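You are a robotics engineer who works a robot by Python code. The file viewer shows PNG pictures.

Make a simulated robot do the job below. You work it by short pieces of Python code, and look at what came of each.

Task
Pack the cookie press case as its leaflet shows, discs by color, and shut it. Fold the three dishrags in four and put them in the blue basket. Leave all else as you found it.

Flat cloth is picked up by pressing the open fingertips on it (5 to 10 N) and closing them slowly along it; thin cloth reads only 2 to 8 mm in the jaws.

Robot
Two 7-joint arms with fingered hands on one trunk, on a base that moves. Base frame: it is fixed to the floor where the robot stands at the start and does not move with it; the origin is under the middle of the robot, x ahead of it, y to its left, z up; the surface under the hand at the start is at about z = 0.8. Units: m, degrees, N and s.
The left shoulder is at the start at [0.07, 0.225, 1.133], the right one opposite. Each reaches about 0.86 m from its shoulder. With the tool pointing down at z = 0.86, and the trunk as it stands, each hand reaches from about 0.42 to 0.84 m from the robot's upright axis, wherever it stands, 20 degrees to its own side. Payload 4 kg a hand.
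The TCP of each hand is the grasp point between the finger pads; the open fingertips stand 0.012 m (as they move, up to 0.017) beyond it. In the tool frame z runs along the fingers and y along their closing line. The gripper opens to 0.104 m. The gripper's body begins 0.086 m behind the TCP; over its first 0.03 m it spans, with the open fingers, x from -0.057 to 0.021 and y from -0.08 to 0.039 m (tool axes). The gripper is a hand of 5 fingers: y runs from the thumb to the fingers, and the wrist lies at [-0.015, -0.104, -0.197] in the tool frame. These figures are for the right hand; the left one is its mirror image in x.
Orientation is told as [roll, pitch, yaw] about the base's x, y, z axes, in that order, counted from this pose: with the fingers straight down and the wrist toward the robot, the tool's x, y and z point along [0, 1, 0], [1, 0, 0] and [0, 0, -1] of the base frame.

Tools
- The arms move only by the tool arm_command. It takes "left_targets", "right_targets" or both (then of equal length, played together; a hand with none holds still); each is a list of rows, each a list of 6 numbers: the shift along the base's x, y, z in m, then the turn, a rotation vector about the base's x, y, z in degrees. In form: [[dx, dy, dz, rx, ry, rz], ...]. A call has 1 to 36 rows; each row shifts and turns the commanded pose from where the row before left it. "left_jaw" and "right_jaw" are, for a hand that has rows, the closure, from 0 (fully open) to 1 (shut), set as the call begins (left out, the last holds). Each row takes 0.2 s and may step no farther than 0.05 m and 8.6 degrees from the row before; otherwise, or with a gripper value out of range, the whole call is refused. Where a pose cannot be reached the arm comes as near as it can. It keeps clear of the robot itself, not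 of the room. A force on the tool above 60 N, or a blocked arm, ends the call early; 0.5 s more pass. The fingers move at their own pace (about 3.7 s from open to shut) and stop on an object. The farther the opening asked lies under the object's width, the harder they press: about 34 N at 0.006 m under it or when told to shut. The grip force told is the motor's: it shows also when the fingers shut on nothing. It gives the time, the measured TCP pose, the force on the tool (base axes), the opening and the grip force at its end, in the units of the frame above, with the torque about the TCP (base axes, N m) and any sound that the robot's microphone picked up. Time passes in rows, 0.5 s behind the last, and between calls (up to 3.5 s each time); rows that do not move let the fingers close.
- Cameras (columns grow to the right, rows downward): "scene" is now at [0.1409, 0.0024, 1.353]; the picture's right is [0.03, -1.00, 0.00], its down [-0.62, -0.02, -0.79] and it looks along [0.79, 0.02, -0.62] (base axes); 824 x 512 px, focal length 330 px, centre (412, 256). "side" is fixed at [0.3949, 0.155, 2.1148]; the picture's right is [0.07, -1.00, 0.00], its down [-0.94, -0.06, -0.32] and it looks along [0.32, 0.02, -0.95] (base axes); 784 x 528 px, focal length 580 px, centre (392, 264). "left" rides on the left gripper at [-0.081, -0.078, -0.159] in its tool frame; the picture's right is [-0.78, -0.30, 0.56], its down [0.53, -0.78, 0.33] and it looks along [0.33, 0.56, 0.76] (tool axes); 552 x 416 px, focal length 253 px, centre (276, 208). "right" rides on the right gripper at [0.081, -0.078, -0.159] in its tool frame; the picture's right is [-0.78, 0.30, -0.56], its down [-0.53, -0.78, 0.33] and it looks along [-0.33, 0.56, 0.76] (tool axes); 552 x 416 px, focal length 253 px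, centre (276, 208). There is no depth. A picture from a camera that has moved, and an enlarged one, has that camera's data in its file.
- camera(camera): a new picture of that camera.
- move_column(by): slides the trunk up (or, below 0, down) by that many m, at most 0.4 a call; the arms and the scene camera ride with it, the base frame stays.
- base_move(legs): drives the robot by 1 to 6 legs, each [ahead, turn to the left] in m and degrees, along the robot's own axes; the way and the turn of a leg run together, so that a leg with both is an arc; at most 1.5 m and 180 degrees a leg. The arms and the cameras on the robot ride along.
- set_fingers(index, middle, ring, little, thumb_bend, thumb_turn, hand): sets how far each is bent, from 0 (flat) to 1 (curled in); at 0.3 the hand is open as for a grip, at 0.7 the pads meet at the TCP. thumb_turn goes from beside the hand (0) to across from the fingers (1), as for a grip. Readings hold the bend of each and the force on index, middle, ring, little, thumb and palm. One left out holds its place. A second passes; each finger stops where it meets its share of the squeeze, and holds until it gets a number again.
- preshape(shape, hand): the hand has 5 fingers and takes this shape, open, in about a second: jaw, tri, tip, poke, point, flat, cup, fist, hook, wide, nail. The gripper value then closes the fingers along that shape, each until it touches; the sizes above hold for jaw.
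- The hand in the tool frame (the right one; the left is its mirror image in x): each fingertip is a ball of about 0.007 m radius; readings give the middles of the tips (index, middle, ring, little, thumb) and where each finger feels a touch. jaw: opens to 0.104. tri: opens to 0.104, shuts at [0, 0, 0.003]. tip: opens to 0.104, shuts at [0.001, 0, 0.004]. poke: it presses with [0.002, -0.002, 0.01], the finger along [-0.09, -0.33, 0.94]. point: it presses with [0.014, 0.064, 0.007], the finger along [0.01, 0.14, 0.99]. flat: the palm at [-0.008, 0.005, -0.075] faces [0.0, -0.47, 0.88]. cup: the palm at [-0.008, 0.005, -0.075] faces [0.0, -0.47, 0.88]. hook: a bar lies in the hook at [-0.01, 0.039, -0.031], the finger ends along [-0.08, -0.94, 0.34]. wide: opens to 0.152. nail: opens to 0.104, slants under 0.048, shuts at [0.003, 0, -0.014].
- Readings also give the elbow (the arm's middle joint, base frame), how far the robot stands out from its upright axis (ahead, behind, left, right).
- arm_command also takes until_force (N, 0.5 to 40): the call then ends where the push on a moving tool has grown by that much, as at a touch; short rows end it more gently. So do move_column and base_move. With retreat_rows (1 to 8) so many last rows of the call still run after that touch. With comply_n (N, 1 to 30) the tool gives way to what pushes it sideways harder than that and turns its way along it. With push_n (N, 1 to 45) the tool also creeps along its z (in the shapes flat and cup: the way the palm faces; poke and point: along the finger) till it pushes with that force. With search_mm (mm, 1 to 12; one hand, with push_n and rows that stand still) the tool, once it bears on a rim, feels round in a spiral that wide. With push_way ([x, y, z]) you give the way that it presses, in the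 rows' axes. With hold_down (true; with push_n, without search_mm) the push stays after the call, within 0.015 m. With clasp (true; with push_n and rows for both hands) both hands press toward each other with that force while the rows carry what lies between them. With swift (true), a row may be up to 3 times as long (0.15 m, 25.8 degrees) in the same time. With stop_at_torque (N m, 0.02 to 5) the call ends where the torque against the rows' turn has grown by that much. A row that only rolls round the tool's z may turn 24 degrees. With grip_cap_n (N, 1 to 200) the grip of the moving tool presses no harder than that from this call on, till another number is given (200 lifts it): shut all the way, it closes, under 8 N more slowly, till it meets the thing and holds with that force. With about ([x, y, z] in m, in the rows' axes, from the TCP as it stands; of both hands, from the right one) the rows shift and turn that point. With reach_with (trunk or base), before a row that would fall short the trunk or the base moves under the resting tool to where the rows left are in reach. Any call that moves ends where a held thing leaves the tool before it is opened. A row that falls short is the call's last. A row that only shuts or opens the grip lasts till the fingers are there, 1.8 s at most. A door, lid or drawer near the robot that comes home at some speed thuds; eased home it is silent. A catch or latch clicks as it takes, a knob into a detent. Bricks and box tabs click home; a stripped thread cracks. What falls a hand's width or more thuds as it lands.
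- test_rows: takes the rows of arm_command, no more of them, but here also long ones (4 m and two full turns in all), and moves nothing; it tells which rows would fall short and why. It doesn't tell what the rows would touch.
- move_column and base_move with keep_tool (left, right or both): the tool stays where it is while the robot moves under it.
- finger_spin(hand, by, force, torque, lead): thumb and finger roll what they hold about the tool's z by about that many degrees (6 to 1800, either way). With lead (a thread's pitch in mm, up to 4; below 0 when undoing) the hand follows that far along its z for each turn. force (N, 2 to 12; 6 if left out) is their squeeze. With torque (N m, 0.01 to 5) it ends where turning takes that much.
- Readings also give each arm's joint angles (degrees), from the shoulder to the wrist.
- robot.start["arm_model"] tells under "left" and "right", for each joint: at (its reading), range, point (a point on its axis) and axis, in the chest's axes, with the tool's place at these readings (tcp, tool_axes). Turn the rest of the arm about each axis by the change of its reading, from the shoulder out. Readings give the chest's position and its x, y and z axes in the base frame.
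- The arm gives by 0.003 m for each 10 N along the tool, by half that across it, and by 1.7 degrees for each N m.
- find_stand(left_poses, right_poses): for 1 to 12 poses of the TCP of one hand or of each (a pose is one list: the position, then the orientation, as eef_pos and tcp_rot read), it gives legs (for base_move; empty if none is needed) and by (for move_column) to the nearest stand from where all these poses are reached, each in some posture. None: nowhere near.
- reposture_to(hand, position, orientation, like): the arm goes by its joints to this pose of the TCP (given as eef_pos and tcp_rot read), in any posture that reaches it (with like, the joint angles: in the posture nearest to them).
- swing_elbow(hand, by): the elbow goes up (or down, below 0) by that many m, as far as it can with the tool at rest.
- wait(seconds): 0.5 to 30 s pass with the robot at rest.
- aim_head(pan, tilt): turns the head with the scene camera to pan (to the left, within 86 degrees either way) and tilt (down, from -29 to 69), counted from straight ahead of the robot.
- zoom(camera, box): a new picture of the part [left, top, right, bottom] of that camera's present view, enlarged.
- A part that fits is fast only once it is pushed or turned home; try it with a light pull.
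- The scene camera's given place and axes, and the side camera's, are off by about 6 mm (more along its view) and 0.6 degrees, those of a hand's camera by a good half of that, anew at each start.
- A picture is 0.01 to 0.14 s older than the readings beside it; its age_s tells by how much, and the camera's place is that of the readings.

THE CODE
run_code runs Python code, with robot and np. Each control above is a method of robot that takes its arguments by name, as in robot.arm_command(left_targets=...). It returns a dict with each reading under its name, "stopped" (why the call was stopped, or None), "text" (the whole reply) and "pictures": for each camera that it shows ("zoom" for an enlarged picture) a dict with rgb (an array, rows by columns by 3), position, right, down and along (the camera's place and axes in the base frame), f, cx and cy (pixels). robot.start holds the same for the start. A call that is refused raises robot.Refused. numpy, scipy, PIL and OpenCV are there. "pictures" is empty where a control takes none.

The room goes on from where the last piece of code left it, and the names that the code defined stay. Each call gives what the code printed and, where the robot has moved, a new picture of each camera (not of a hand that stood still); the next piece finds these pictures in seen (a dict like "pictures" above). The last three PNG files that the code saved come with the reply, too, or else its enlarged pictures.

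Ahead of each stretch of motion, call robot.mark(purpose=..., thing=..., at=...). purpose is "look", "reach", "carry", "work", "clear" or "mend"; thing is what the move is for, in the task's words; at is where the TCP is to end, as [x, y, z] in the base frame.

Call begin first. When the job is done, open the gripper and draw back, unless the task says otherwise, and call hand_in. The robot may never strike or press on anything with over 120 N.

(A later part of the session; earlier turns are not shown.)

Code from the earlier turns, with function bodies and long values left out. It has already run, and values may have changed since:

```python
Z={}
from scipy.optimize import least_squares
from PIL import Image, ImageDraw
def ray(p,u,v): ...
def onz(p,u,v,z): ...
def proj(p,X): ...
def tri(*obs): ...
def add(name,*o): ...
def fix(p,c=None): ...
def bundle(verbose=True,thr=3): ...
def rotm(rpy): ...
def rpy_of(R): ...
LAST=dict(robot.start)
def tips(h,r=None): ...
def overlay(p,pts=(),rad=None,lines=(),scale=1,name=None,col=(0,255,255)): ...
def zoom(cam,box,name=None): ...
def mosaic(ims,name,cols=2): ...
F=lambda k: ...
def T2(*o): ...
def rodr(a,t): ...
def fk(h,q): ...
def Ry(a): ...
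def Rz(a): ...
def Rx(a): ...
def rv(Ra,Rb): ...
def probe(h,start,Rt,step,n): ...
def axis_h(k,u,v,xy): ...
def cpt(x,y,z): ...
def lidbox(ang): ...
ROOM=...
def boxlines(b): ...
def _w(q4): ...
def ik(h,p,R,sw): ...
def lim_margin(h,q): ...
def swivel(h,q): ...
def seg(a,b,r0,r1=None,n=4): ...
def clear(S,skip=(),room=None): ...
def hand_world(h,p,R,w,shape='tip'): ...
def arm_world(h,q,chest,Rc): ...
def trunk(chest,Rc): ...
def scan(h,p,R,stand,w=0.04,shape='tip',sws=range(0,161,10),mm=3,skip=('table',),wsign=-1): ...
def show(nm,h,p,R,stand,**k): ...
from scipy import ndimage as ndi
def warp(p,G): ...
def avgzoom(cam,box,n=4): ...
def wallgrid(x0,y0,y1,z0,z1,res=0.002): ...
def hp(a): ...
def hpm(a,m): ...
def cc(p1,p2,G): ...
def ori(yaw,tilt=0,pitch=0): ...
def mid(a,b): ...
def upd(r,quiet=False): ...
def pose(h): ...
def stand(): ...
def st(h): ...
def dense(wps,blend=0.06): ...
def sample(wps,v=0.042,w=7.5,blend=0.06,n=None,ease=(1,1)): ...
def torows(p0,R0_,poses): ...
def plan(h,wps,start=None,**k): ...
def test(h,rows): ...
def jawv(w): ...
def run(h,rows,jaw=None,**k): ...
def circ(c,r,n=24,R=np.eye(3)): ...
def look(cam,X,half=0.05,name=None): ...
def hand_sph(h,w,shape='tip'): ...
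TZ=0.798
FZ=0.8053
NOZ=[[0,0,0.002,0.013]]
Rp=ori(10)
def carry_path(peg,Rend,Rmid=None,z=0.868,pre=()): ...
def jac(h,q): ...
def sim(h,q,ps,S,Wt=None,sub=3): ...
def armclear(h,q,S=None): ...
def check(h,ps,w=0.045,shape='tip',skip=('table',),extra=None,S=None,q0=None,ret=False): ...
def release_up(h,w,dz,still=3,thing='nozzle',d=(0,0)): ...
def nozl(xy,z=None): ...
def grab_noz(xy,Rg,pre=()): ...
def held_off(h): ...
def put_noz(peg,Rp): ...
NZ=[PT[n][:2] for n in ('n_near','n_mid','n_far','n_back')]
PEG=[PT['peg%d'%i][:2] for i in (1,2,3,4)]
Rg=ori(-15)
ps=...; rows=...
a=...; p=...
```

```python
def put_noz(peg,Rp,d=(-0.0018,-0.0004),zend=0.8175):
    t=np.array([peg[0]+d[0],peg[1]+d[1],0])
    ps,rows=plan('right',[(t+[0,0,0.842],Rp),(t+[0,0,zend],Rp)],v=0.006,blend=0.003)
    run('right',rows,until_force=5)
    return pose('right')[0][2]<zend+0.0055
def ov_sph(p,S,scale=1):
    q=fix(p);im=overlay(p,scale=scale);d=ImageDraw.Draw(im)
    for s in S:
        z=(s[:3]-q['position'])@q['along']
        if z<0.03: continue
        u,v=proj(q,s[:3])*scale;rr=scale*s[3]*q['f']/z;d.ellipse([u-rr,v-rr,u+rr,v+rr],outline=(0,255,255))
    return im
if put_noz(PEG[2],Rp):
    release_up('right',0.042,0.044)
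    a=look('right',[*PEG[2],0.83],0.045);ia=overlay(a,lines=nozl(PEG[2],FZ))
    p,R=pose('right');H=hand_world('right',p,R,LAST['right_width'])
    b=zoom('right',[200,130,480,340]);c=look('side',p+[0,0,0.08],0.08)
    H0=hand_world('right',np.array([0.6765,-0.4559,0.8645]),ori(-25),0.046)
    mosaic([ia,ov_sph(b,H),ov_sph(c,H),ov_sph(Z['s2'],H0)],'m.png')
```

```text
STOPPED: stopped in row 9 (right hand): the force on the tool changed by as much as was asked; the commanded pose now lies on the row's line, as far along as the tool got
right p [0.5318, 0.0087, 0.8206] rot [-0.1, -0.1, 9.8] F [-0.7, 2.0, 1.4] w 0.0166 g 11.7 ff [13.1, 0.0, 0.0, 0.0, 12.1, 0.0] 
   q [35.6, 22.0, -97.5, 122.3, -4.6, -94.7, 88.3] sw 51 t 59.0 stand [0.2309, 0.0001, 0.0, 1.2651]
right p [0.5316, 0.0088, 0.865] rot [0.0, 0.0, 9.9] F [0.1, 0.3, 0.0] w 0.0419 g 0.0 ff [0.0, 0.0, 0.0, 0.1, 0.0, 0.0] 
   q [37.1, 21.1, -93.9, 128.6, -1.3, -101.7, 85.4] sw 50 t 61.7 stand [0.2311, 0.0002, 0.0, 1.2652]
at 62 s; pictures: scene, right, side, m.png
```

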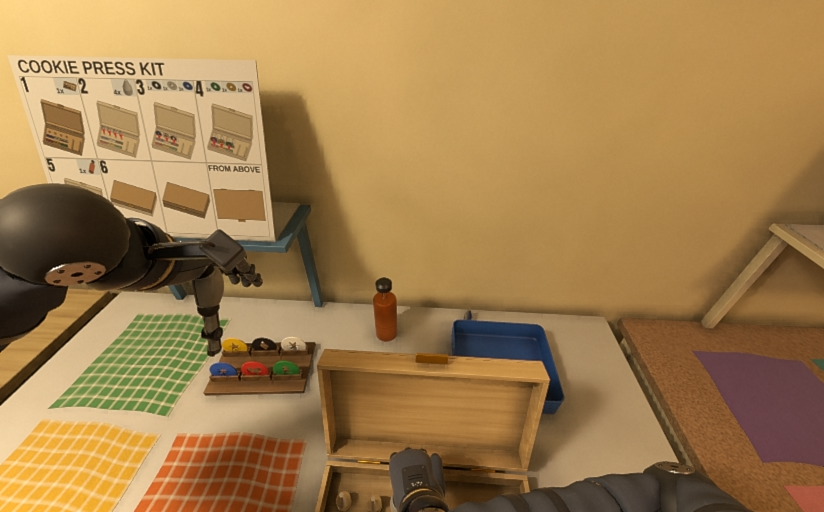

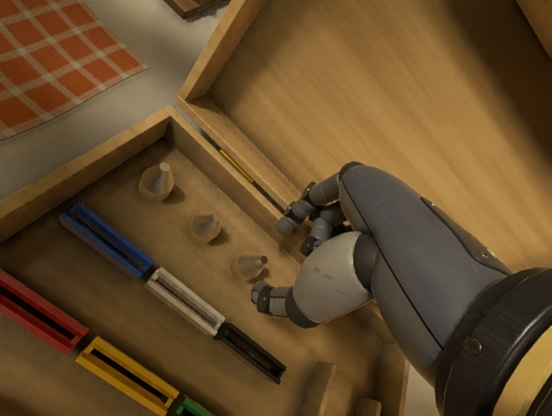

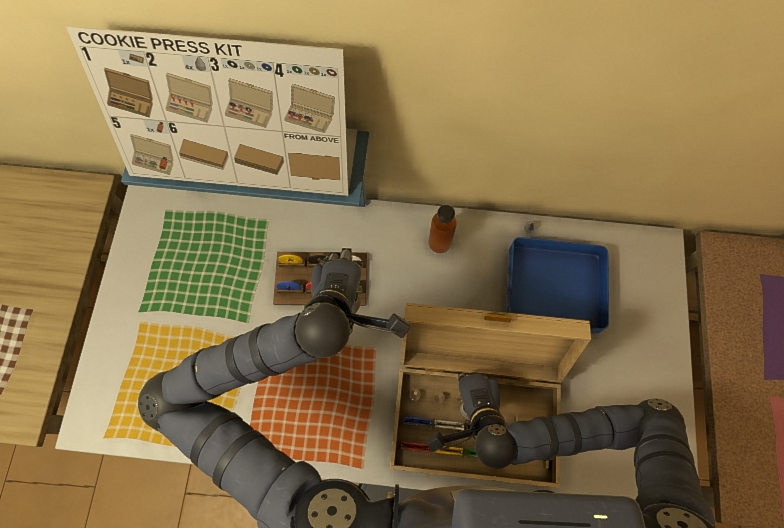

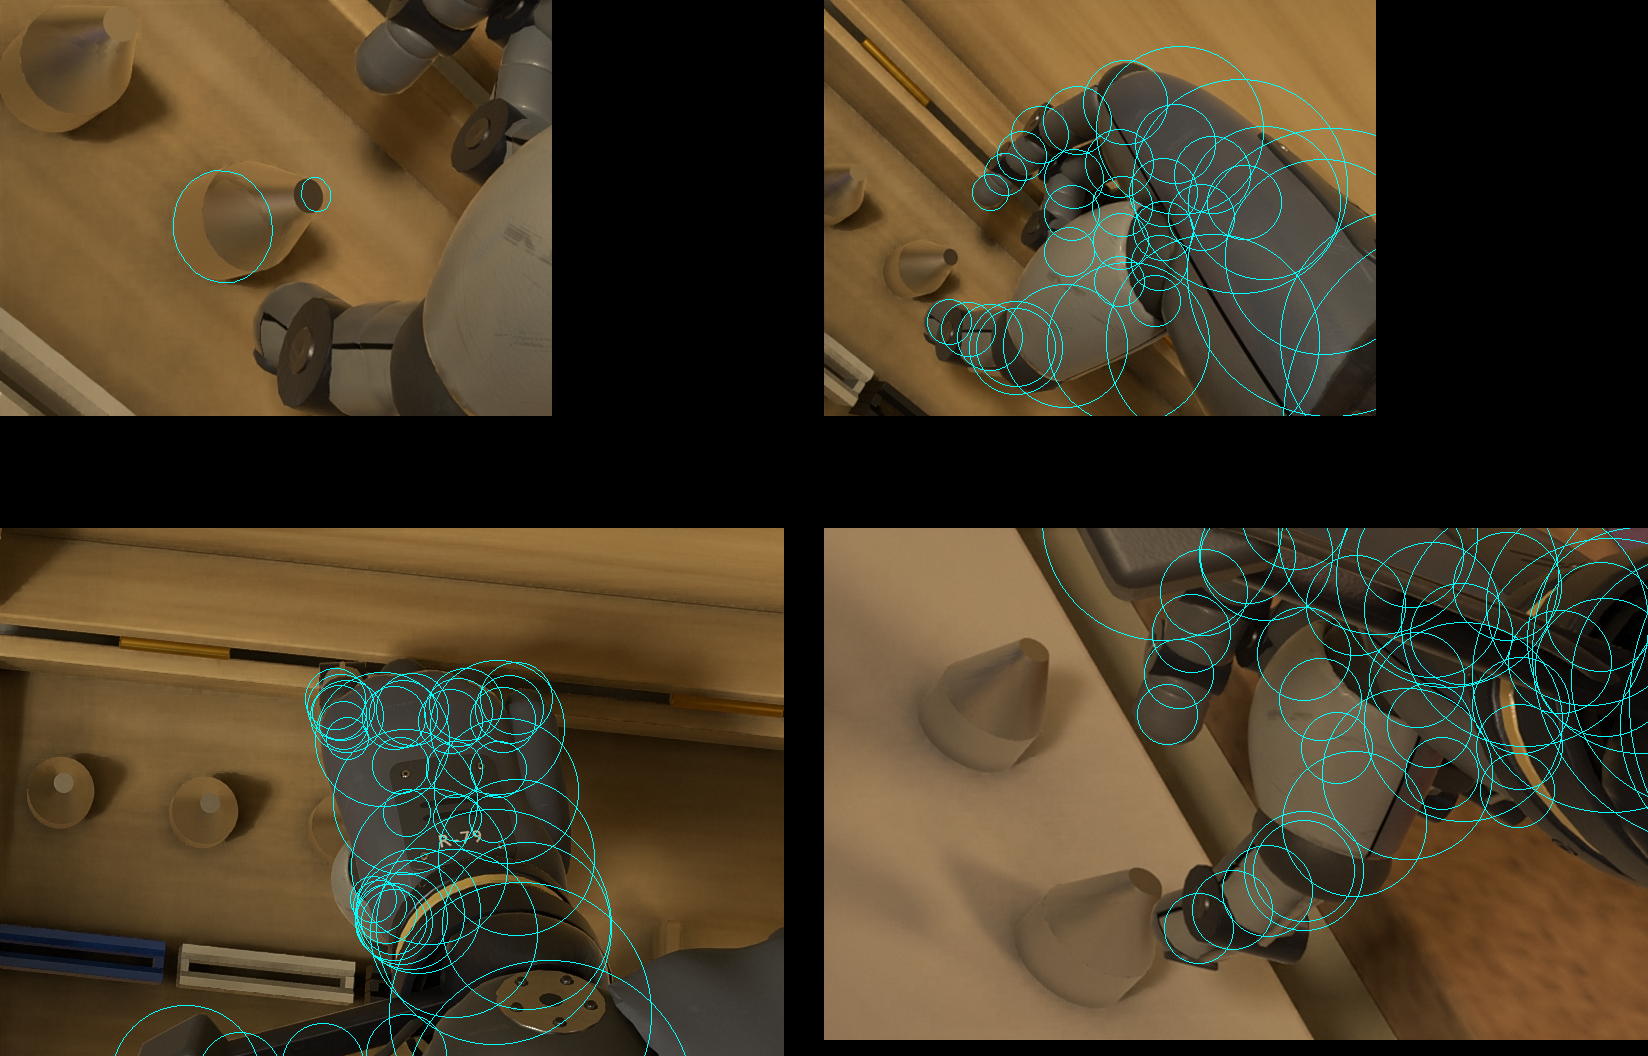

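```python
_prev=hand_sph
def thumb_sph(w):
    y=w/2+0.007;k=w/0.104
    ip=[0,-y-0.013+0.011*k,-0.014];mp=[0.001,-0.03-0.02*k,-0.045]
    return seg([0,-y,0.003],ip,0.0085,0.011,3)+seg(ip,mp,0.011,0.013,3)+seg(mp,[0.005,-0.02-0.012*k,-0.072],0.013,0.019,3)+[[0,-0.02,-0.095,0.017]]
def hand_sph(h,w,shape='tip'):
    y=w/2+0.007;k=w/0.104;S=[]
    for i,(x,zt,tp) in enumerate([(0.006,0.003,None),(-0.011,0.004,[-0.0096,-0.004,-0.042]),(-0.028,0.0,[-0.025,-0.008,-0.05]),(-0.044,-0.015,[-0.036,-0.01,-0.055])]):
        if (shape=='tip' and i>0) or (shape=='tri' and i>1):
            kn=[x,tp[1]+0.03,tp[2]+0.008];S+=seg(tp,kn,0.008,0.011,3)+seg(kn,[x,0.026,-0.078],0.011,0.012,3);continue
        kn=[x+0.002,0.03+0.025*k+(0.006 if i else 0),zt-0.036]
        S+=seg([0.001 if shape=='tip' else x,y,zt],kn,0.0075,0.0105)+seg(kn,[x+0.004,0.026,-0.078],0.0105,0.012,n=3)
    S+=thumb_sph(w)
    for x in (0.002,-0.036): S+=seg([x,0.016,-0.09],[x*0.6-0.006,-0.05,-0.135],0.021,0.024)
    S+=seg([-0.015,-0.05,-0.15],[-0.015,-0.104,-0.197],0.036,0.042,n=3)
    S+=[[0.086,-0.085,-0.17,0.022]]+seg([0.07,-0.085,-0.17],[0.02,-0.085,-0.17],0.012,n=3)
    S=np.array(S)
    if h=='left': S[:,0]*=-1
    return S
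for k in ('bkF','bkB','bkL','bkR'): c,R_,hs=ROOM[k];ROOM[k]=(c+[-0.002,0.001,0.002],R_,hs)
ROOM['wall']=(np.array([1.117,0,1.2]),Rz(-1.9),np.array([0.1,2,1.2]))
for y in (45,55,65,75,85):
  for t in (10,15,20,25):
    R=ori(y,t);g=np.array([*NZ[3],0.8135]);H=hand_world('right',g,R,0.04)
    qs=ik('right',g-[0.231,0,1.265],R,95)
    print(y,t,clear(H,room={'w':ROOM['wall']}),clear(H,('wall','table')),(np.round(qs[0]).tolist(),armclear('right',qs[0])) if qs else None)
```

```text
45 10 (0.0032, 'w', 24) (-0.0017, 'bkB', 30) ([68.0, 14.0, -96.0, 34.0, 101.0, -29.0, -36.0], (0.032, 'lid', 12))
45 15 (0.0079, 'w', 21) (-0.0044, 'bkB', 30) ([67.0, 16.0, -97.0, 40.0, 84.0, -26.0, -23.0], (0.0283, 'lid', 12))
45 20 (0.0116, 'w', 21) (-0.0072, 'bkB', 30) ([67.0, 17.0, -97.0, 45.0, 67.0, -25.0, -8.0], (0.0228, 'lid', 12))
45 25 (0.0154, 'w', 21) (-0.01, 'bkB', 30) ([67.0, 18.0, -98.0, 49.0, 51.0, -25.0, 5.0], (0.0156, 'lid', 13))
55 10 (0.0033, 'w', 21) (0.002, 'bkB', 30) ([67.0, 11.0, -95.0, 24.0, 119.0, -35.0, -64.0], (0.0319, 'lid', 11))
55 15 (0.0074, 'w', 21) (-0.0013, 'bkB', 30) ([67.0, 15.0, -96.0, 35.0, 106.0, -28.0, -53.0], (0.0327, 'lid', 12))
55 20 (0.0116, 'w', 21) (-0.0046, 'bkB', 30) ([67.0, 17.0, -97.0, 42.0, 91.0, -24.0, -40.0], (0.0297, 'lid', 12))
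55 25 (0.016, 'w', 21) (-0.008, 'bkB', 30) ([66.0, 19.0, -97.0, 47.0, 73.0, -21.0, -24.0], (0.0243, 'lid', 13))
65 10 (0.0035, 'w', 21) (0.0066, 'bkB', 30) None
65 15 (0.008, 'w', 21) (0.003, 'bkB', 30) ([67.0, 11.0, -95.0, 25.0, 124.0, -36.0, -79.0], (0.0328, 'lid', 11))
65 20 (0.0126, 'w', 21) (-0.0006, 'bkB', 30) ([67.0, 16.0, -96.0, 36.0, 114.0, -28.0, -71.0], (0.0341, 'lid', 12))
65 25 (0.0174, 'w', 21) (-0.0043, 'bkB', 30) ([66.0, 19.0, -96.0, 43.0, 102.0, -22.0, -61.0], (0.0324, 'lid', 12))
75 10 (0.0049, 'w', 21) (0.0121, 'bkB', 30) None
75 15 (0.0096, 'w', 21) (0.0083, 'bkB', 30) None
75 20 (0.0146, 'w', 21) (0.0044, 'bkB', 32) ([67.0, 12.0, -95.0, 24.0, 130.0, -38.0, -95.0], (0.0333, 'lid', 11))
75 25 (0.0197, 'w', 21) (0.0001, 'bkB', 32) ([66.0, 17.0, -95.0, 35.0, 124.0, -29.0, -91.0], (0.0363, 'lid', 12))
85 10 (0.0075, 'w', 21) (0.017, 'bkB', 32) None
85 15 (0.0123, 'w', 21) (0.0123, 'bkB', 32) None
85 20 (0.0174, 'w', 21) (0.0076, 'bkB', 32) None
85 25 (0.0226, 'w', 21) (0.0028, 'bkB', 32) ([66.0, 11.0, -95.0, 21.0, 138.0, -42.0, -113.0], (0.0313, 'lid', 11))
at 62 s; pictures: none, as the robot has not moved
```

```python
Rg=ori(75,15)
pre=np.array([NZ[3][0]-0.05-0.012,NZ[3][1],0.93])
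ps,rows=plan('right',[([0.555,0.012,0.98],ori(20,3)),([0.60,-0.0,1.105],ori(35,6)),([0.76,-0.09,1.11],ori(60,12)),([0.87,-0.135,1.0],Rg),(pre,Rg)],blend=0.07)
q=check('right',ps,w=0.042);test('right',rows)
S2=stand();S2[0]+=0.05
ps2=sample([(pre+[0.05,0,0],Rg),([*NZ[3],0.87],Rg),([*NZ[3],0.8145],Rg)],v=0.02)
q=check('right',ps2,w=0.042,S=S2,q0=q)
print([armclear('right',x,S2)[0] for x in sim('right',q,ps2,S2)])
```

```text
right 18 rows; hand (0.0279, 'lid', 3, 0) arm (0.072, 'lid', 9, 4) self (0.0313, 0) lim (1, 'j6', 4) err 0.0000 end sw 57 [55.0, 28.0, -52.0, 69.0, 74.0, -61.0, -56.0]
test: every row is in reach
right 8 rows; hand (0.0085, 'bkB', 30, 7) arm (0.0427, 'lid', 11, 7) self (0.2111, 7) lim (42, 'j2', 7) err 0.0000 end sw 55 [51.0, 19.0, -52.0, 48.0, 78.0, -51.0, -74.0]
[0.0827, 0.0801, 0.0766, 0.0685, 0.0599, 0.0514, 0.0456, 0.0427]
at 62 s; pictures: scene, side
```

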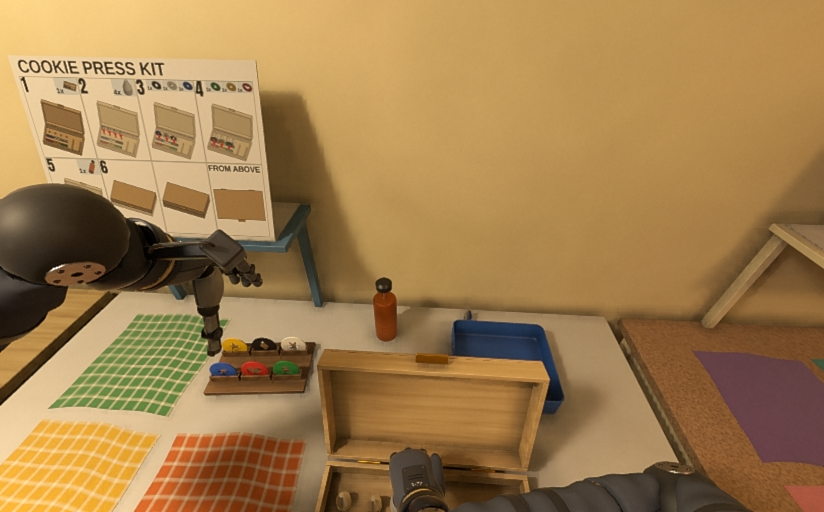

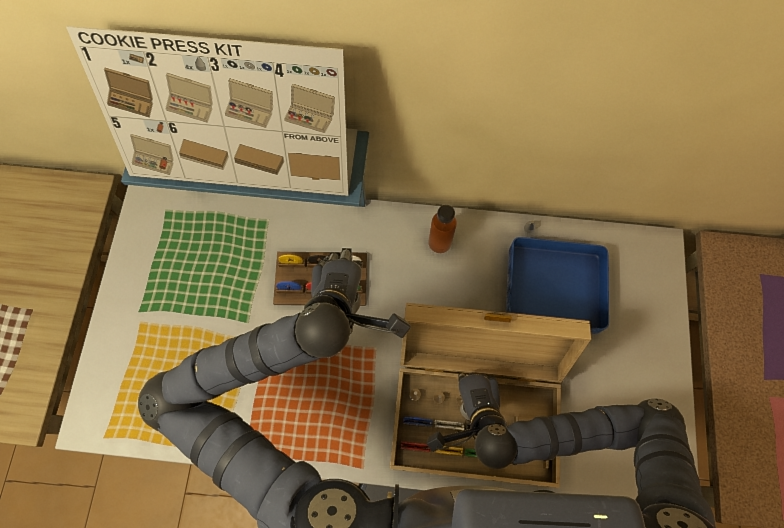

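```python
pre=np.array([NZ[3][0]-0.05-0.02,NZ[3][1],0.93])
ps,rows=plan('right',[([0.555,0.012,0.98],ori(22,3)),([0.60,-0.0,1.105],ori(38,6)),([0.76,-0.09,1.11],ori(60,12)),([0.86,-0.135,1.0],Rg),(pre,Rg)],blend=0.07)
robot.mark(purpose="reach",thing="nozzle",at=[*NZ[3],0.8145])
r=run('right',rows,jaw=jawv(0.042))
if not r['stopped']:
    upd(robot.base_move(legs=[[0.05,0]]));st('right')
    ps,rows=plan('right',[([NZ[3][0]-0.001,NZ[3][1],0.89],Rg),([*NZ[3],0.86],Rg)],v=0.025,blend=0.02)
    check('right',ps,w=0.042);run('right',rows)
    a=look('right',[*NZ[3],0.83],0.05,name='r8');b=look('side',[*NZ[3],0.87],0.08);c=look('left',[*NZ[3],0.87],0.08)
    mosaic([overlay(x,tips('right')[[0,4]],0.007,lines=nozl(NZ[3],TZ)) for x in (a,b,c)],'m.png')
```

```text
right p [0.8878, -0.1414, 0.9286] rot [-14.9, -0.4, 75.1] F [-1.6, 3.0, 0.4] w 0.0419 g 0.2 ff [0.0, 0.0, 0.0, 0.0, 0.0, 0.1] 
   q [59.1, 32.1, -61.4, 71.4, 80.5, -55.5, -53.2] sw 66 t 65.7 stand [0.2311, 0.0, 0.0, 1.2643]
right p [0.9384, -0.1423, 0.9282] rot [-14.9, -0.3, 75.0] F [-0.4, 0.4, -1.9] w 0.0419 g 0.1 ff [0.0, 0.0, 0.1, 0.0, 0.1, 0.1] 
   q [59.2, 32.1, -61.4, 71.5, 80.5, -55.5, -53.1] sw 66 t 67.2 stand [0.2819, 0.0, -0.3, 1.2642]
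right 5 rows; hand (0.0096, 'wall', 21, 4) arm (0.072, 'wall', 17, 4) self (0.2362, 4) lim (48, 'j2', 4) err 0.0000 end sw 64 [56.0, 25.0, -61.0, 56.0, 83.0, -51.0, -65.0]
right p [0.956, -0.1411, 0.8606] rot [-15.1, 0.1, 74.9] F [-1.4, 2.1, 0.0] w 0.0419 g 0.1 ff [0.0, 0.0, 0.1, 0.0, 0.1, 0.0] 
   q [55.9, 25.0, -60.7, 56.9, 81.9, -50.8, -64.4] sw 64 t 68.8 stand [0.2808, 0.0, -0.3, 1.2643]
at 69 s; pictures: scene, right, left, side, m.png
```

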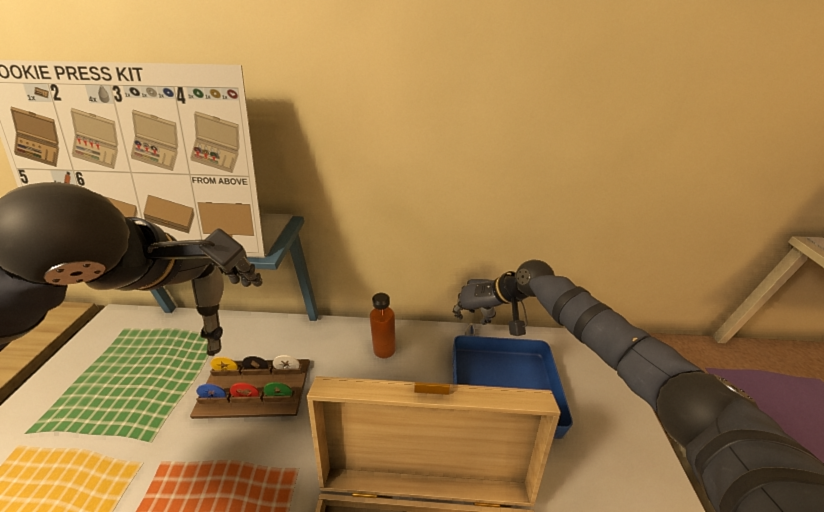

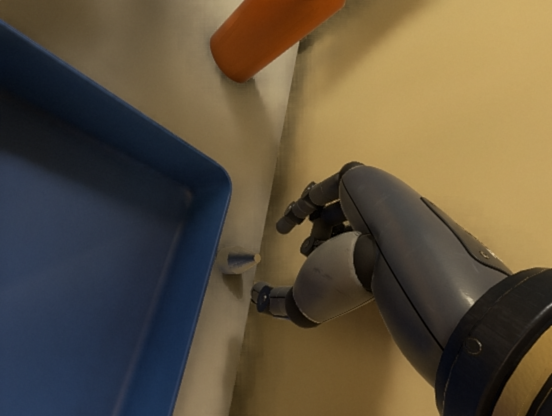

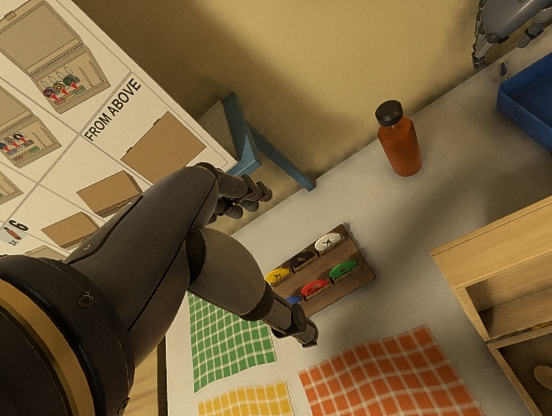

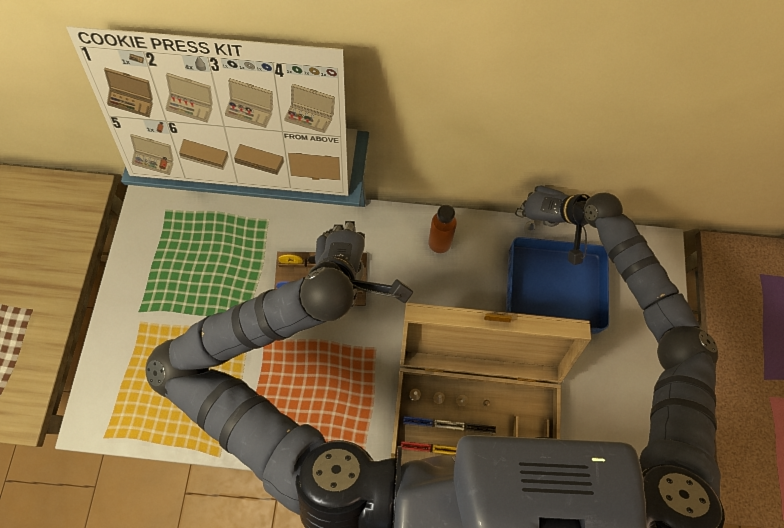

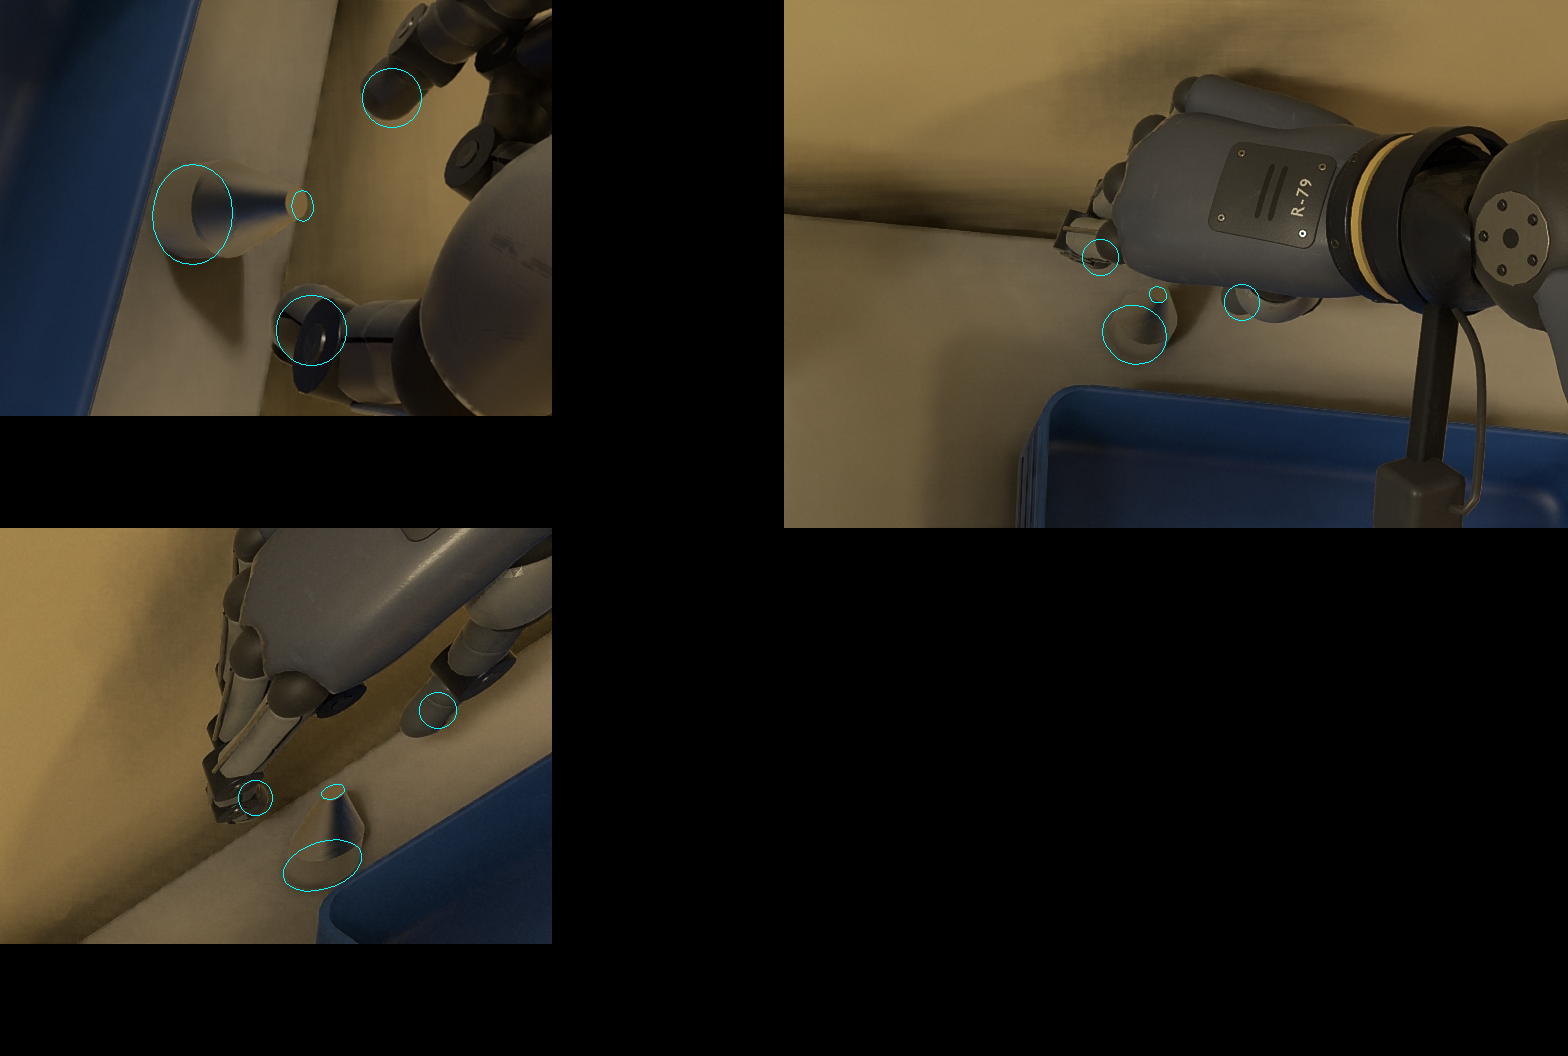

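```python
g=np.array([NZ[3][0]-0.001,NZ[3][1],0.8135])-0.002*Rg[:,1]-0.004*Rg[:,2]*[1,1,0]
print(g)
ps,rows=plan('right',[(g+[0,0,0.025],Rg),(g,Rg)],v=0.008,blend=0.01)
check('right',ps,w=0.042)
r=run('right',rows,until_force=6)
if not r['stopped']:
    run('right',[[0]*6]*4,jaw=1.0,grip_cap_n=12);print(LAST['right_touch'])
p,R=pose('right')
a=look('right',p,0.035);c=look('left',p,0.05);b=look('scene',p,0.05)
mosaic([overlay(x,tips('right')[[0,4]],0.007,lines=nozl(NZ[3],0.7985)) for x in (a,c,b)],'m.png')
```

```text
[ 0.955  -0.1426  0.8135]
right 8 rows; hand (0.0059, 'bkB', 30, 7) arm (0.0513, 'lid', 11, 7) self (0.2201, 7) lim (44, 'j2', 7) err 0.0000 end sw 62 [53.0, 21.0, -60.0, 48.0, 84.0, -48.0, -73.0]
right p [0.9557, -0.1421, 0.8147] rot [-15.0, -0.4, 75.0] F [-0.3, 1.4, 0.2] w 0.0419 g 0.0 ff [0.1, 1.5, 0.0, 0.1, 0.1, 0.0] 
   q [52.9, 21.2, -58.9, 48.3, 84.1, -47.8, -73.0] sw 62 t 71.1 stand [0.2804, 0.0001, -0.3, 1.2643]
right p [0.9555, -0.1426, 0.8142] rot [-15.0, -0.3, 75.0] F [-1.2, 0.8, 0.3] w 0.0186 g 11.8 ff [10.6, 0.0, 0.0, 0.1, 10.6, 0.1] 
   q [52.9, 21.2, -58.9, 48.3, 84.1, -47.8, -73.0] sw 62 t 73.2 stand [0.2805, 0.0, -0.3, 1.2643]
[[0.0019, 0.012, 0.0038], None, None, None, [0.002, -0.0127, 0.002]]
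at 73 s; pictures: scene, right, side, m.png
```

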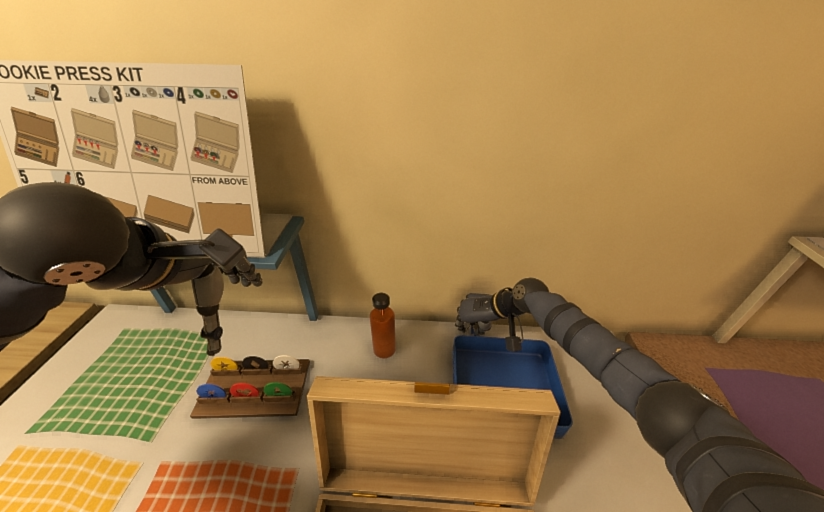

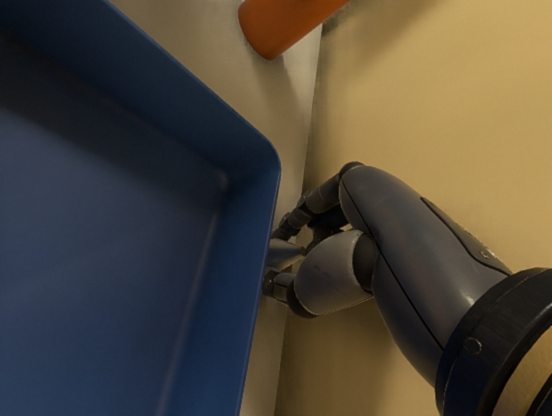

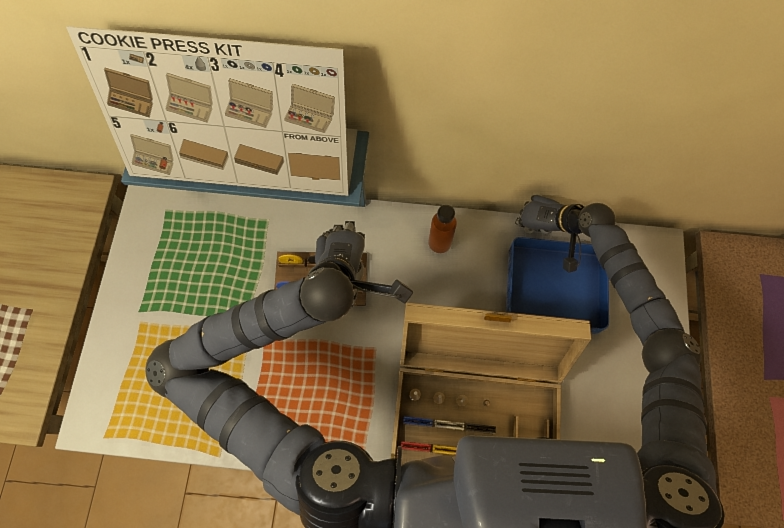

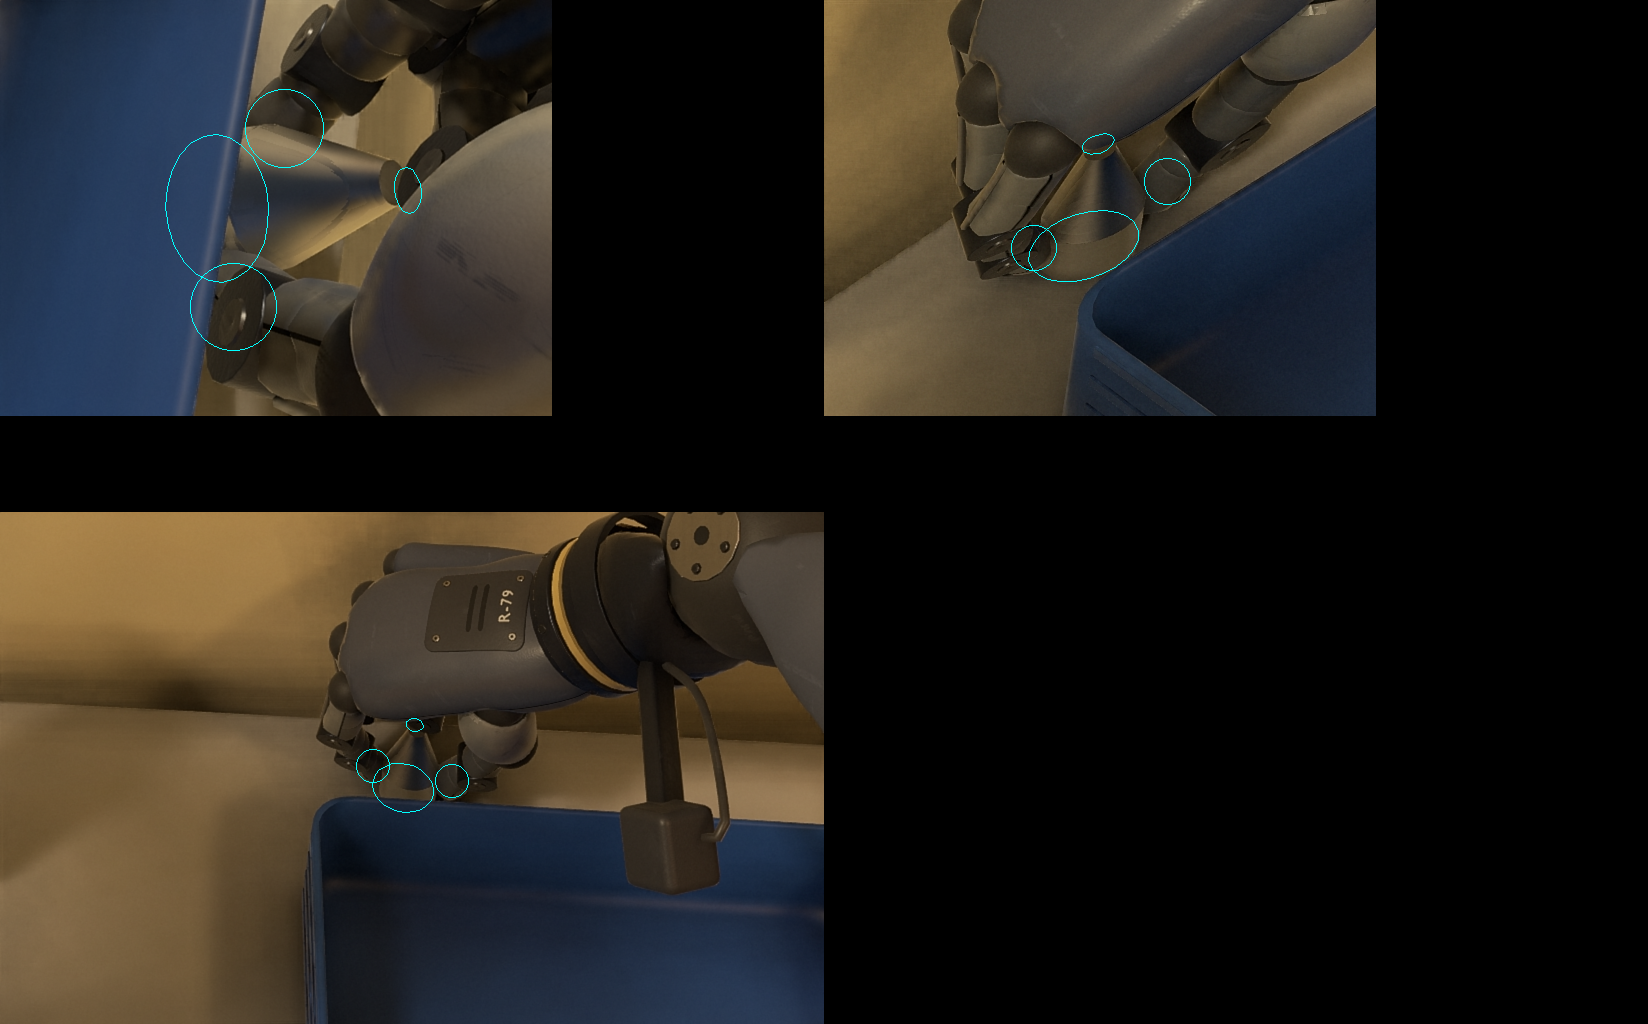

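```python
a=look('left',[0.8,0.345,0.84],0.085,name='dl');b=look('scene',[0.8,0.345,0.84],0.07,name='ds')
mosaic([overlay(a,scale=1.5),overlay(b)],'m.png')
```

```text
at 73 s; pictures: m.png
```

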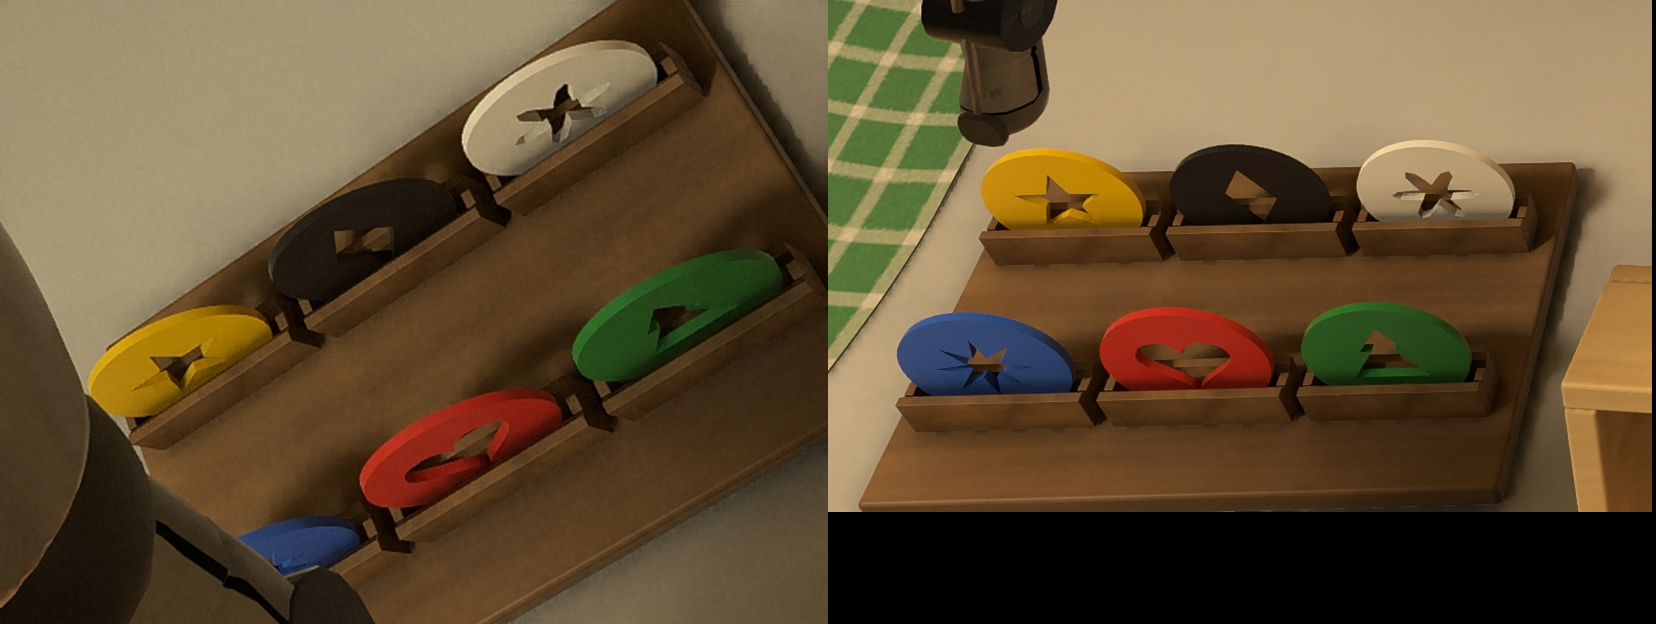

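```python
from scipy.spatial import ConvexHull
DR,DT=0.027,0.004
def disc_pts(x,r=None,t=None,n=72):
    r=r or DR;t=t or DT
    R=Rz(x[3])@Ry(x[4]);a=np.linspace(0,2*np.pi,n,endpoint=False)
    ring=np.stack([np.zeros(n),r*np.cos(a),r*np.sin(a)],1)
    return np.vstack([ring-[t/2,0,0],ring+[t/2,0,0]])@R.T+x[:3],np.tile(np.sin(a),2)
def disc_lines(x,**k):
    P,_=disc_pts(x,**k);n=len(P)//2;return [list(P[:n])+[P[0]],list(P[n:])+[P[n]]]
def fit_disc(x0,views,free=(0,1,2,3,4),zmin=0.0,zmax=1.1,srch=(0.004,0.002,0.001,0.001),rt=False,prior=None,verbose=True,occl=None):
    x=np.array(list(x0)+[DR,DT],float);Q=[fix(v) for v in views]
    IM=[ndi.gaussian_filter(np.log(np.asarray(v['rgb'],float)+12),(1,1,0)) for v in views]
    free=list(free)+([5,6] if rt else []);sc_=np.array([.001,.001,.001,1,1,.001,.001])
    for s in srch:
        data=[]
        for vi,(q,im) in enumerate(zip(Q,IM)):
            P,hz=disc_pts(x,x[5],x[6]);uv=proj(q,P);hull=ConvexHull(uv).vertices
            k=q['f']/((x[:3]-q['position'])@q['along'])
            for j,i in enumerate(hull):
                if hz[i]<zmin or hz[i]>zmax: continue
                if occl is not None and occl(vi,uv[i]): continue
                tg=uv[hull[(j+1)%len(hull)]]-uv[hull[j-1]];nr=np.array([tg[1],-tg[0]]);nr/=np.linalg.norm(nr)
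                ts=np.arange(-s*k-2,s*k+2,0.5);pts=uv[i]+ts[:,None]*nr
                if pts.min()<1 or pts[:,0].max()>im.shape[1]-2 or pts[:,1].max()>im.shape[0]-2: continue
                pr=np.stack([ndi.map_coordinates(im[...,c],[pts[:,1],pts[:,0]],order=1) for c in range(3)],1)
                g=np.gradient(pr,axis=0);gc=g-g.mean(1,keepdims=True);g=np.linalg.norm(gc,axis=1)*2+np.linalg.norm(g,axis=1)*0.5
                b=g.argmax()
                if g[b]>0.02: data.append((vi,i,pts[b],nr,k))
        def res(y):
            z=x.copy();z[free]=y*sc_[free];P,_=disc_pts(z,z[5],z[6]);U=[proj(q,P) for q in Q]
            r=[((U[vi][i]-pt)@nr)/k*1000 for vi,i,pt,nr,k in data]
            if prior is not None: r+=list((z[:5]-np.array(x0))/np.array(prior))
            return np.array(r)
        sol=least_squares(res,x[free]/sc_[free],loss='cauchy',f_scale=0.4);x[free]=sol.x*sc_[free]
    if verbose: print(x,'n',len(data),'med %.2f'%np.median(np.abs(sol.fun)))
    return x[:5] if not rt else x
init={}
for n,a_,b_ in [('yellow',(1063,198),(191,183)),('black',(1250,195),(362,183)),('white',(1435,191),(534,186)),('blue',(986,362),(180,337)),('red',(1186,358),(352,339)),('green',(1386,353),(528,341))]:
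    X=onz(F('ds'),a_[0]-828,a_[1],0.833);init[n]=[*X,3.5,0]
V=[Z[k] for k in ('dl','ds','rack_sc','rack_sd','rack_l')]
DISC={}
for n in init:
    print(n,end=' ');DISC[n]=fit_disc(init[n],V,rt=True,zmin=0.05)
LD=[l for x in DISC.values() for l in disc_lines(x[:5],r=x[5],t=x[6])]
mosaic([overlay(Z['dl'],lines=LD,scale=1.45)]+[overlay(Z[k],lines=LD) for k in ('ds','rack_sc','rack_sd')],'m.png')
```

```text
yellow [0.8209 0.4199 0.8364 2.4275 9.8223 0.0289 0.0005] n 177 med 0.28
black [0.8263 0.3525 0.8371 2.0037 5.0236 0.0281 0.0036] n 180 med 0.25
white [0.83   0.2843 0.8377 3.2245 2.9622 0.028  0.0045] n 166 med 0.39
blue [0.7586 0.4169 0.8365 1.9391 4.3308 0.0283 0.0042] n 137 med 0.44
red [0.7621 0.3486 0.8386 3.7843 3.3173 0.0277 0.0035] n 180 med 0.28
green [0.7666 0.2809 0.8384 3.5307 1.3447 0.0277 0.0043] n 180 med 0.23
at 73 s; pictures: m.png
```

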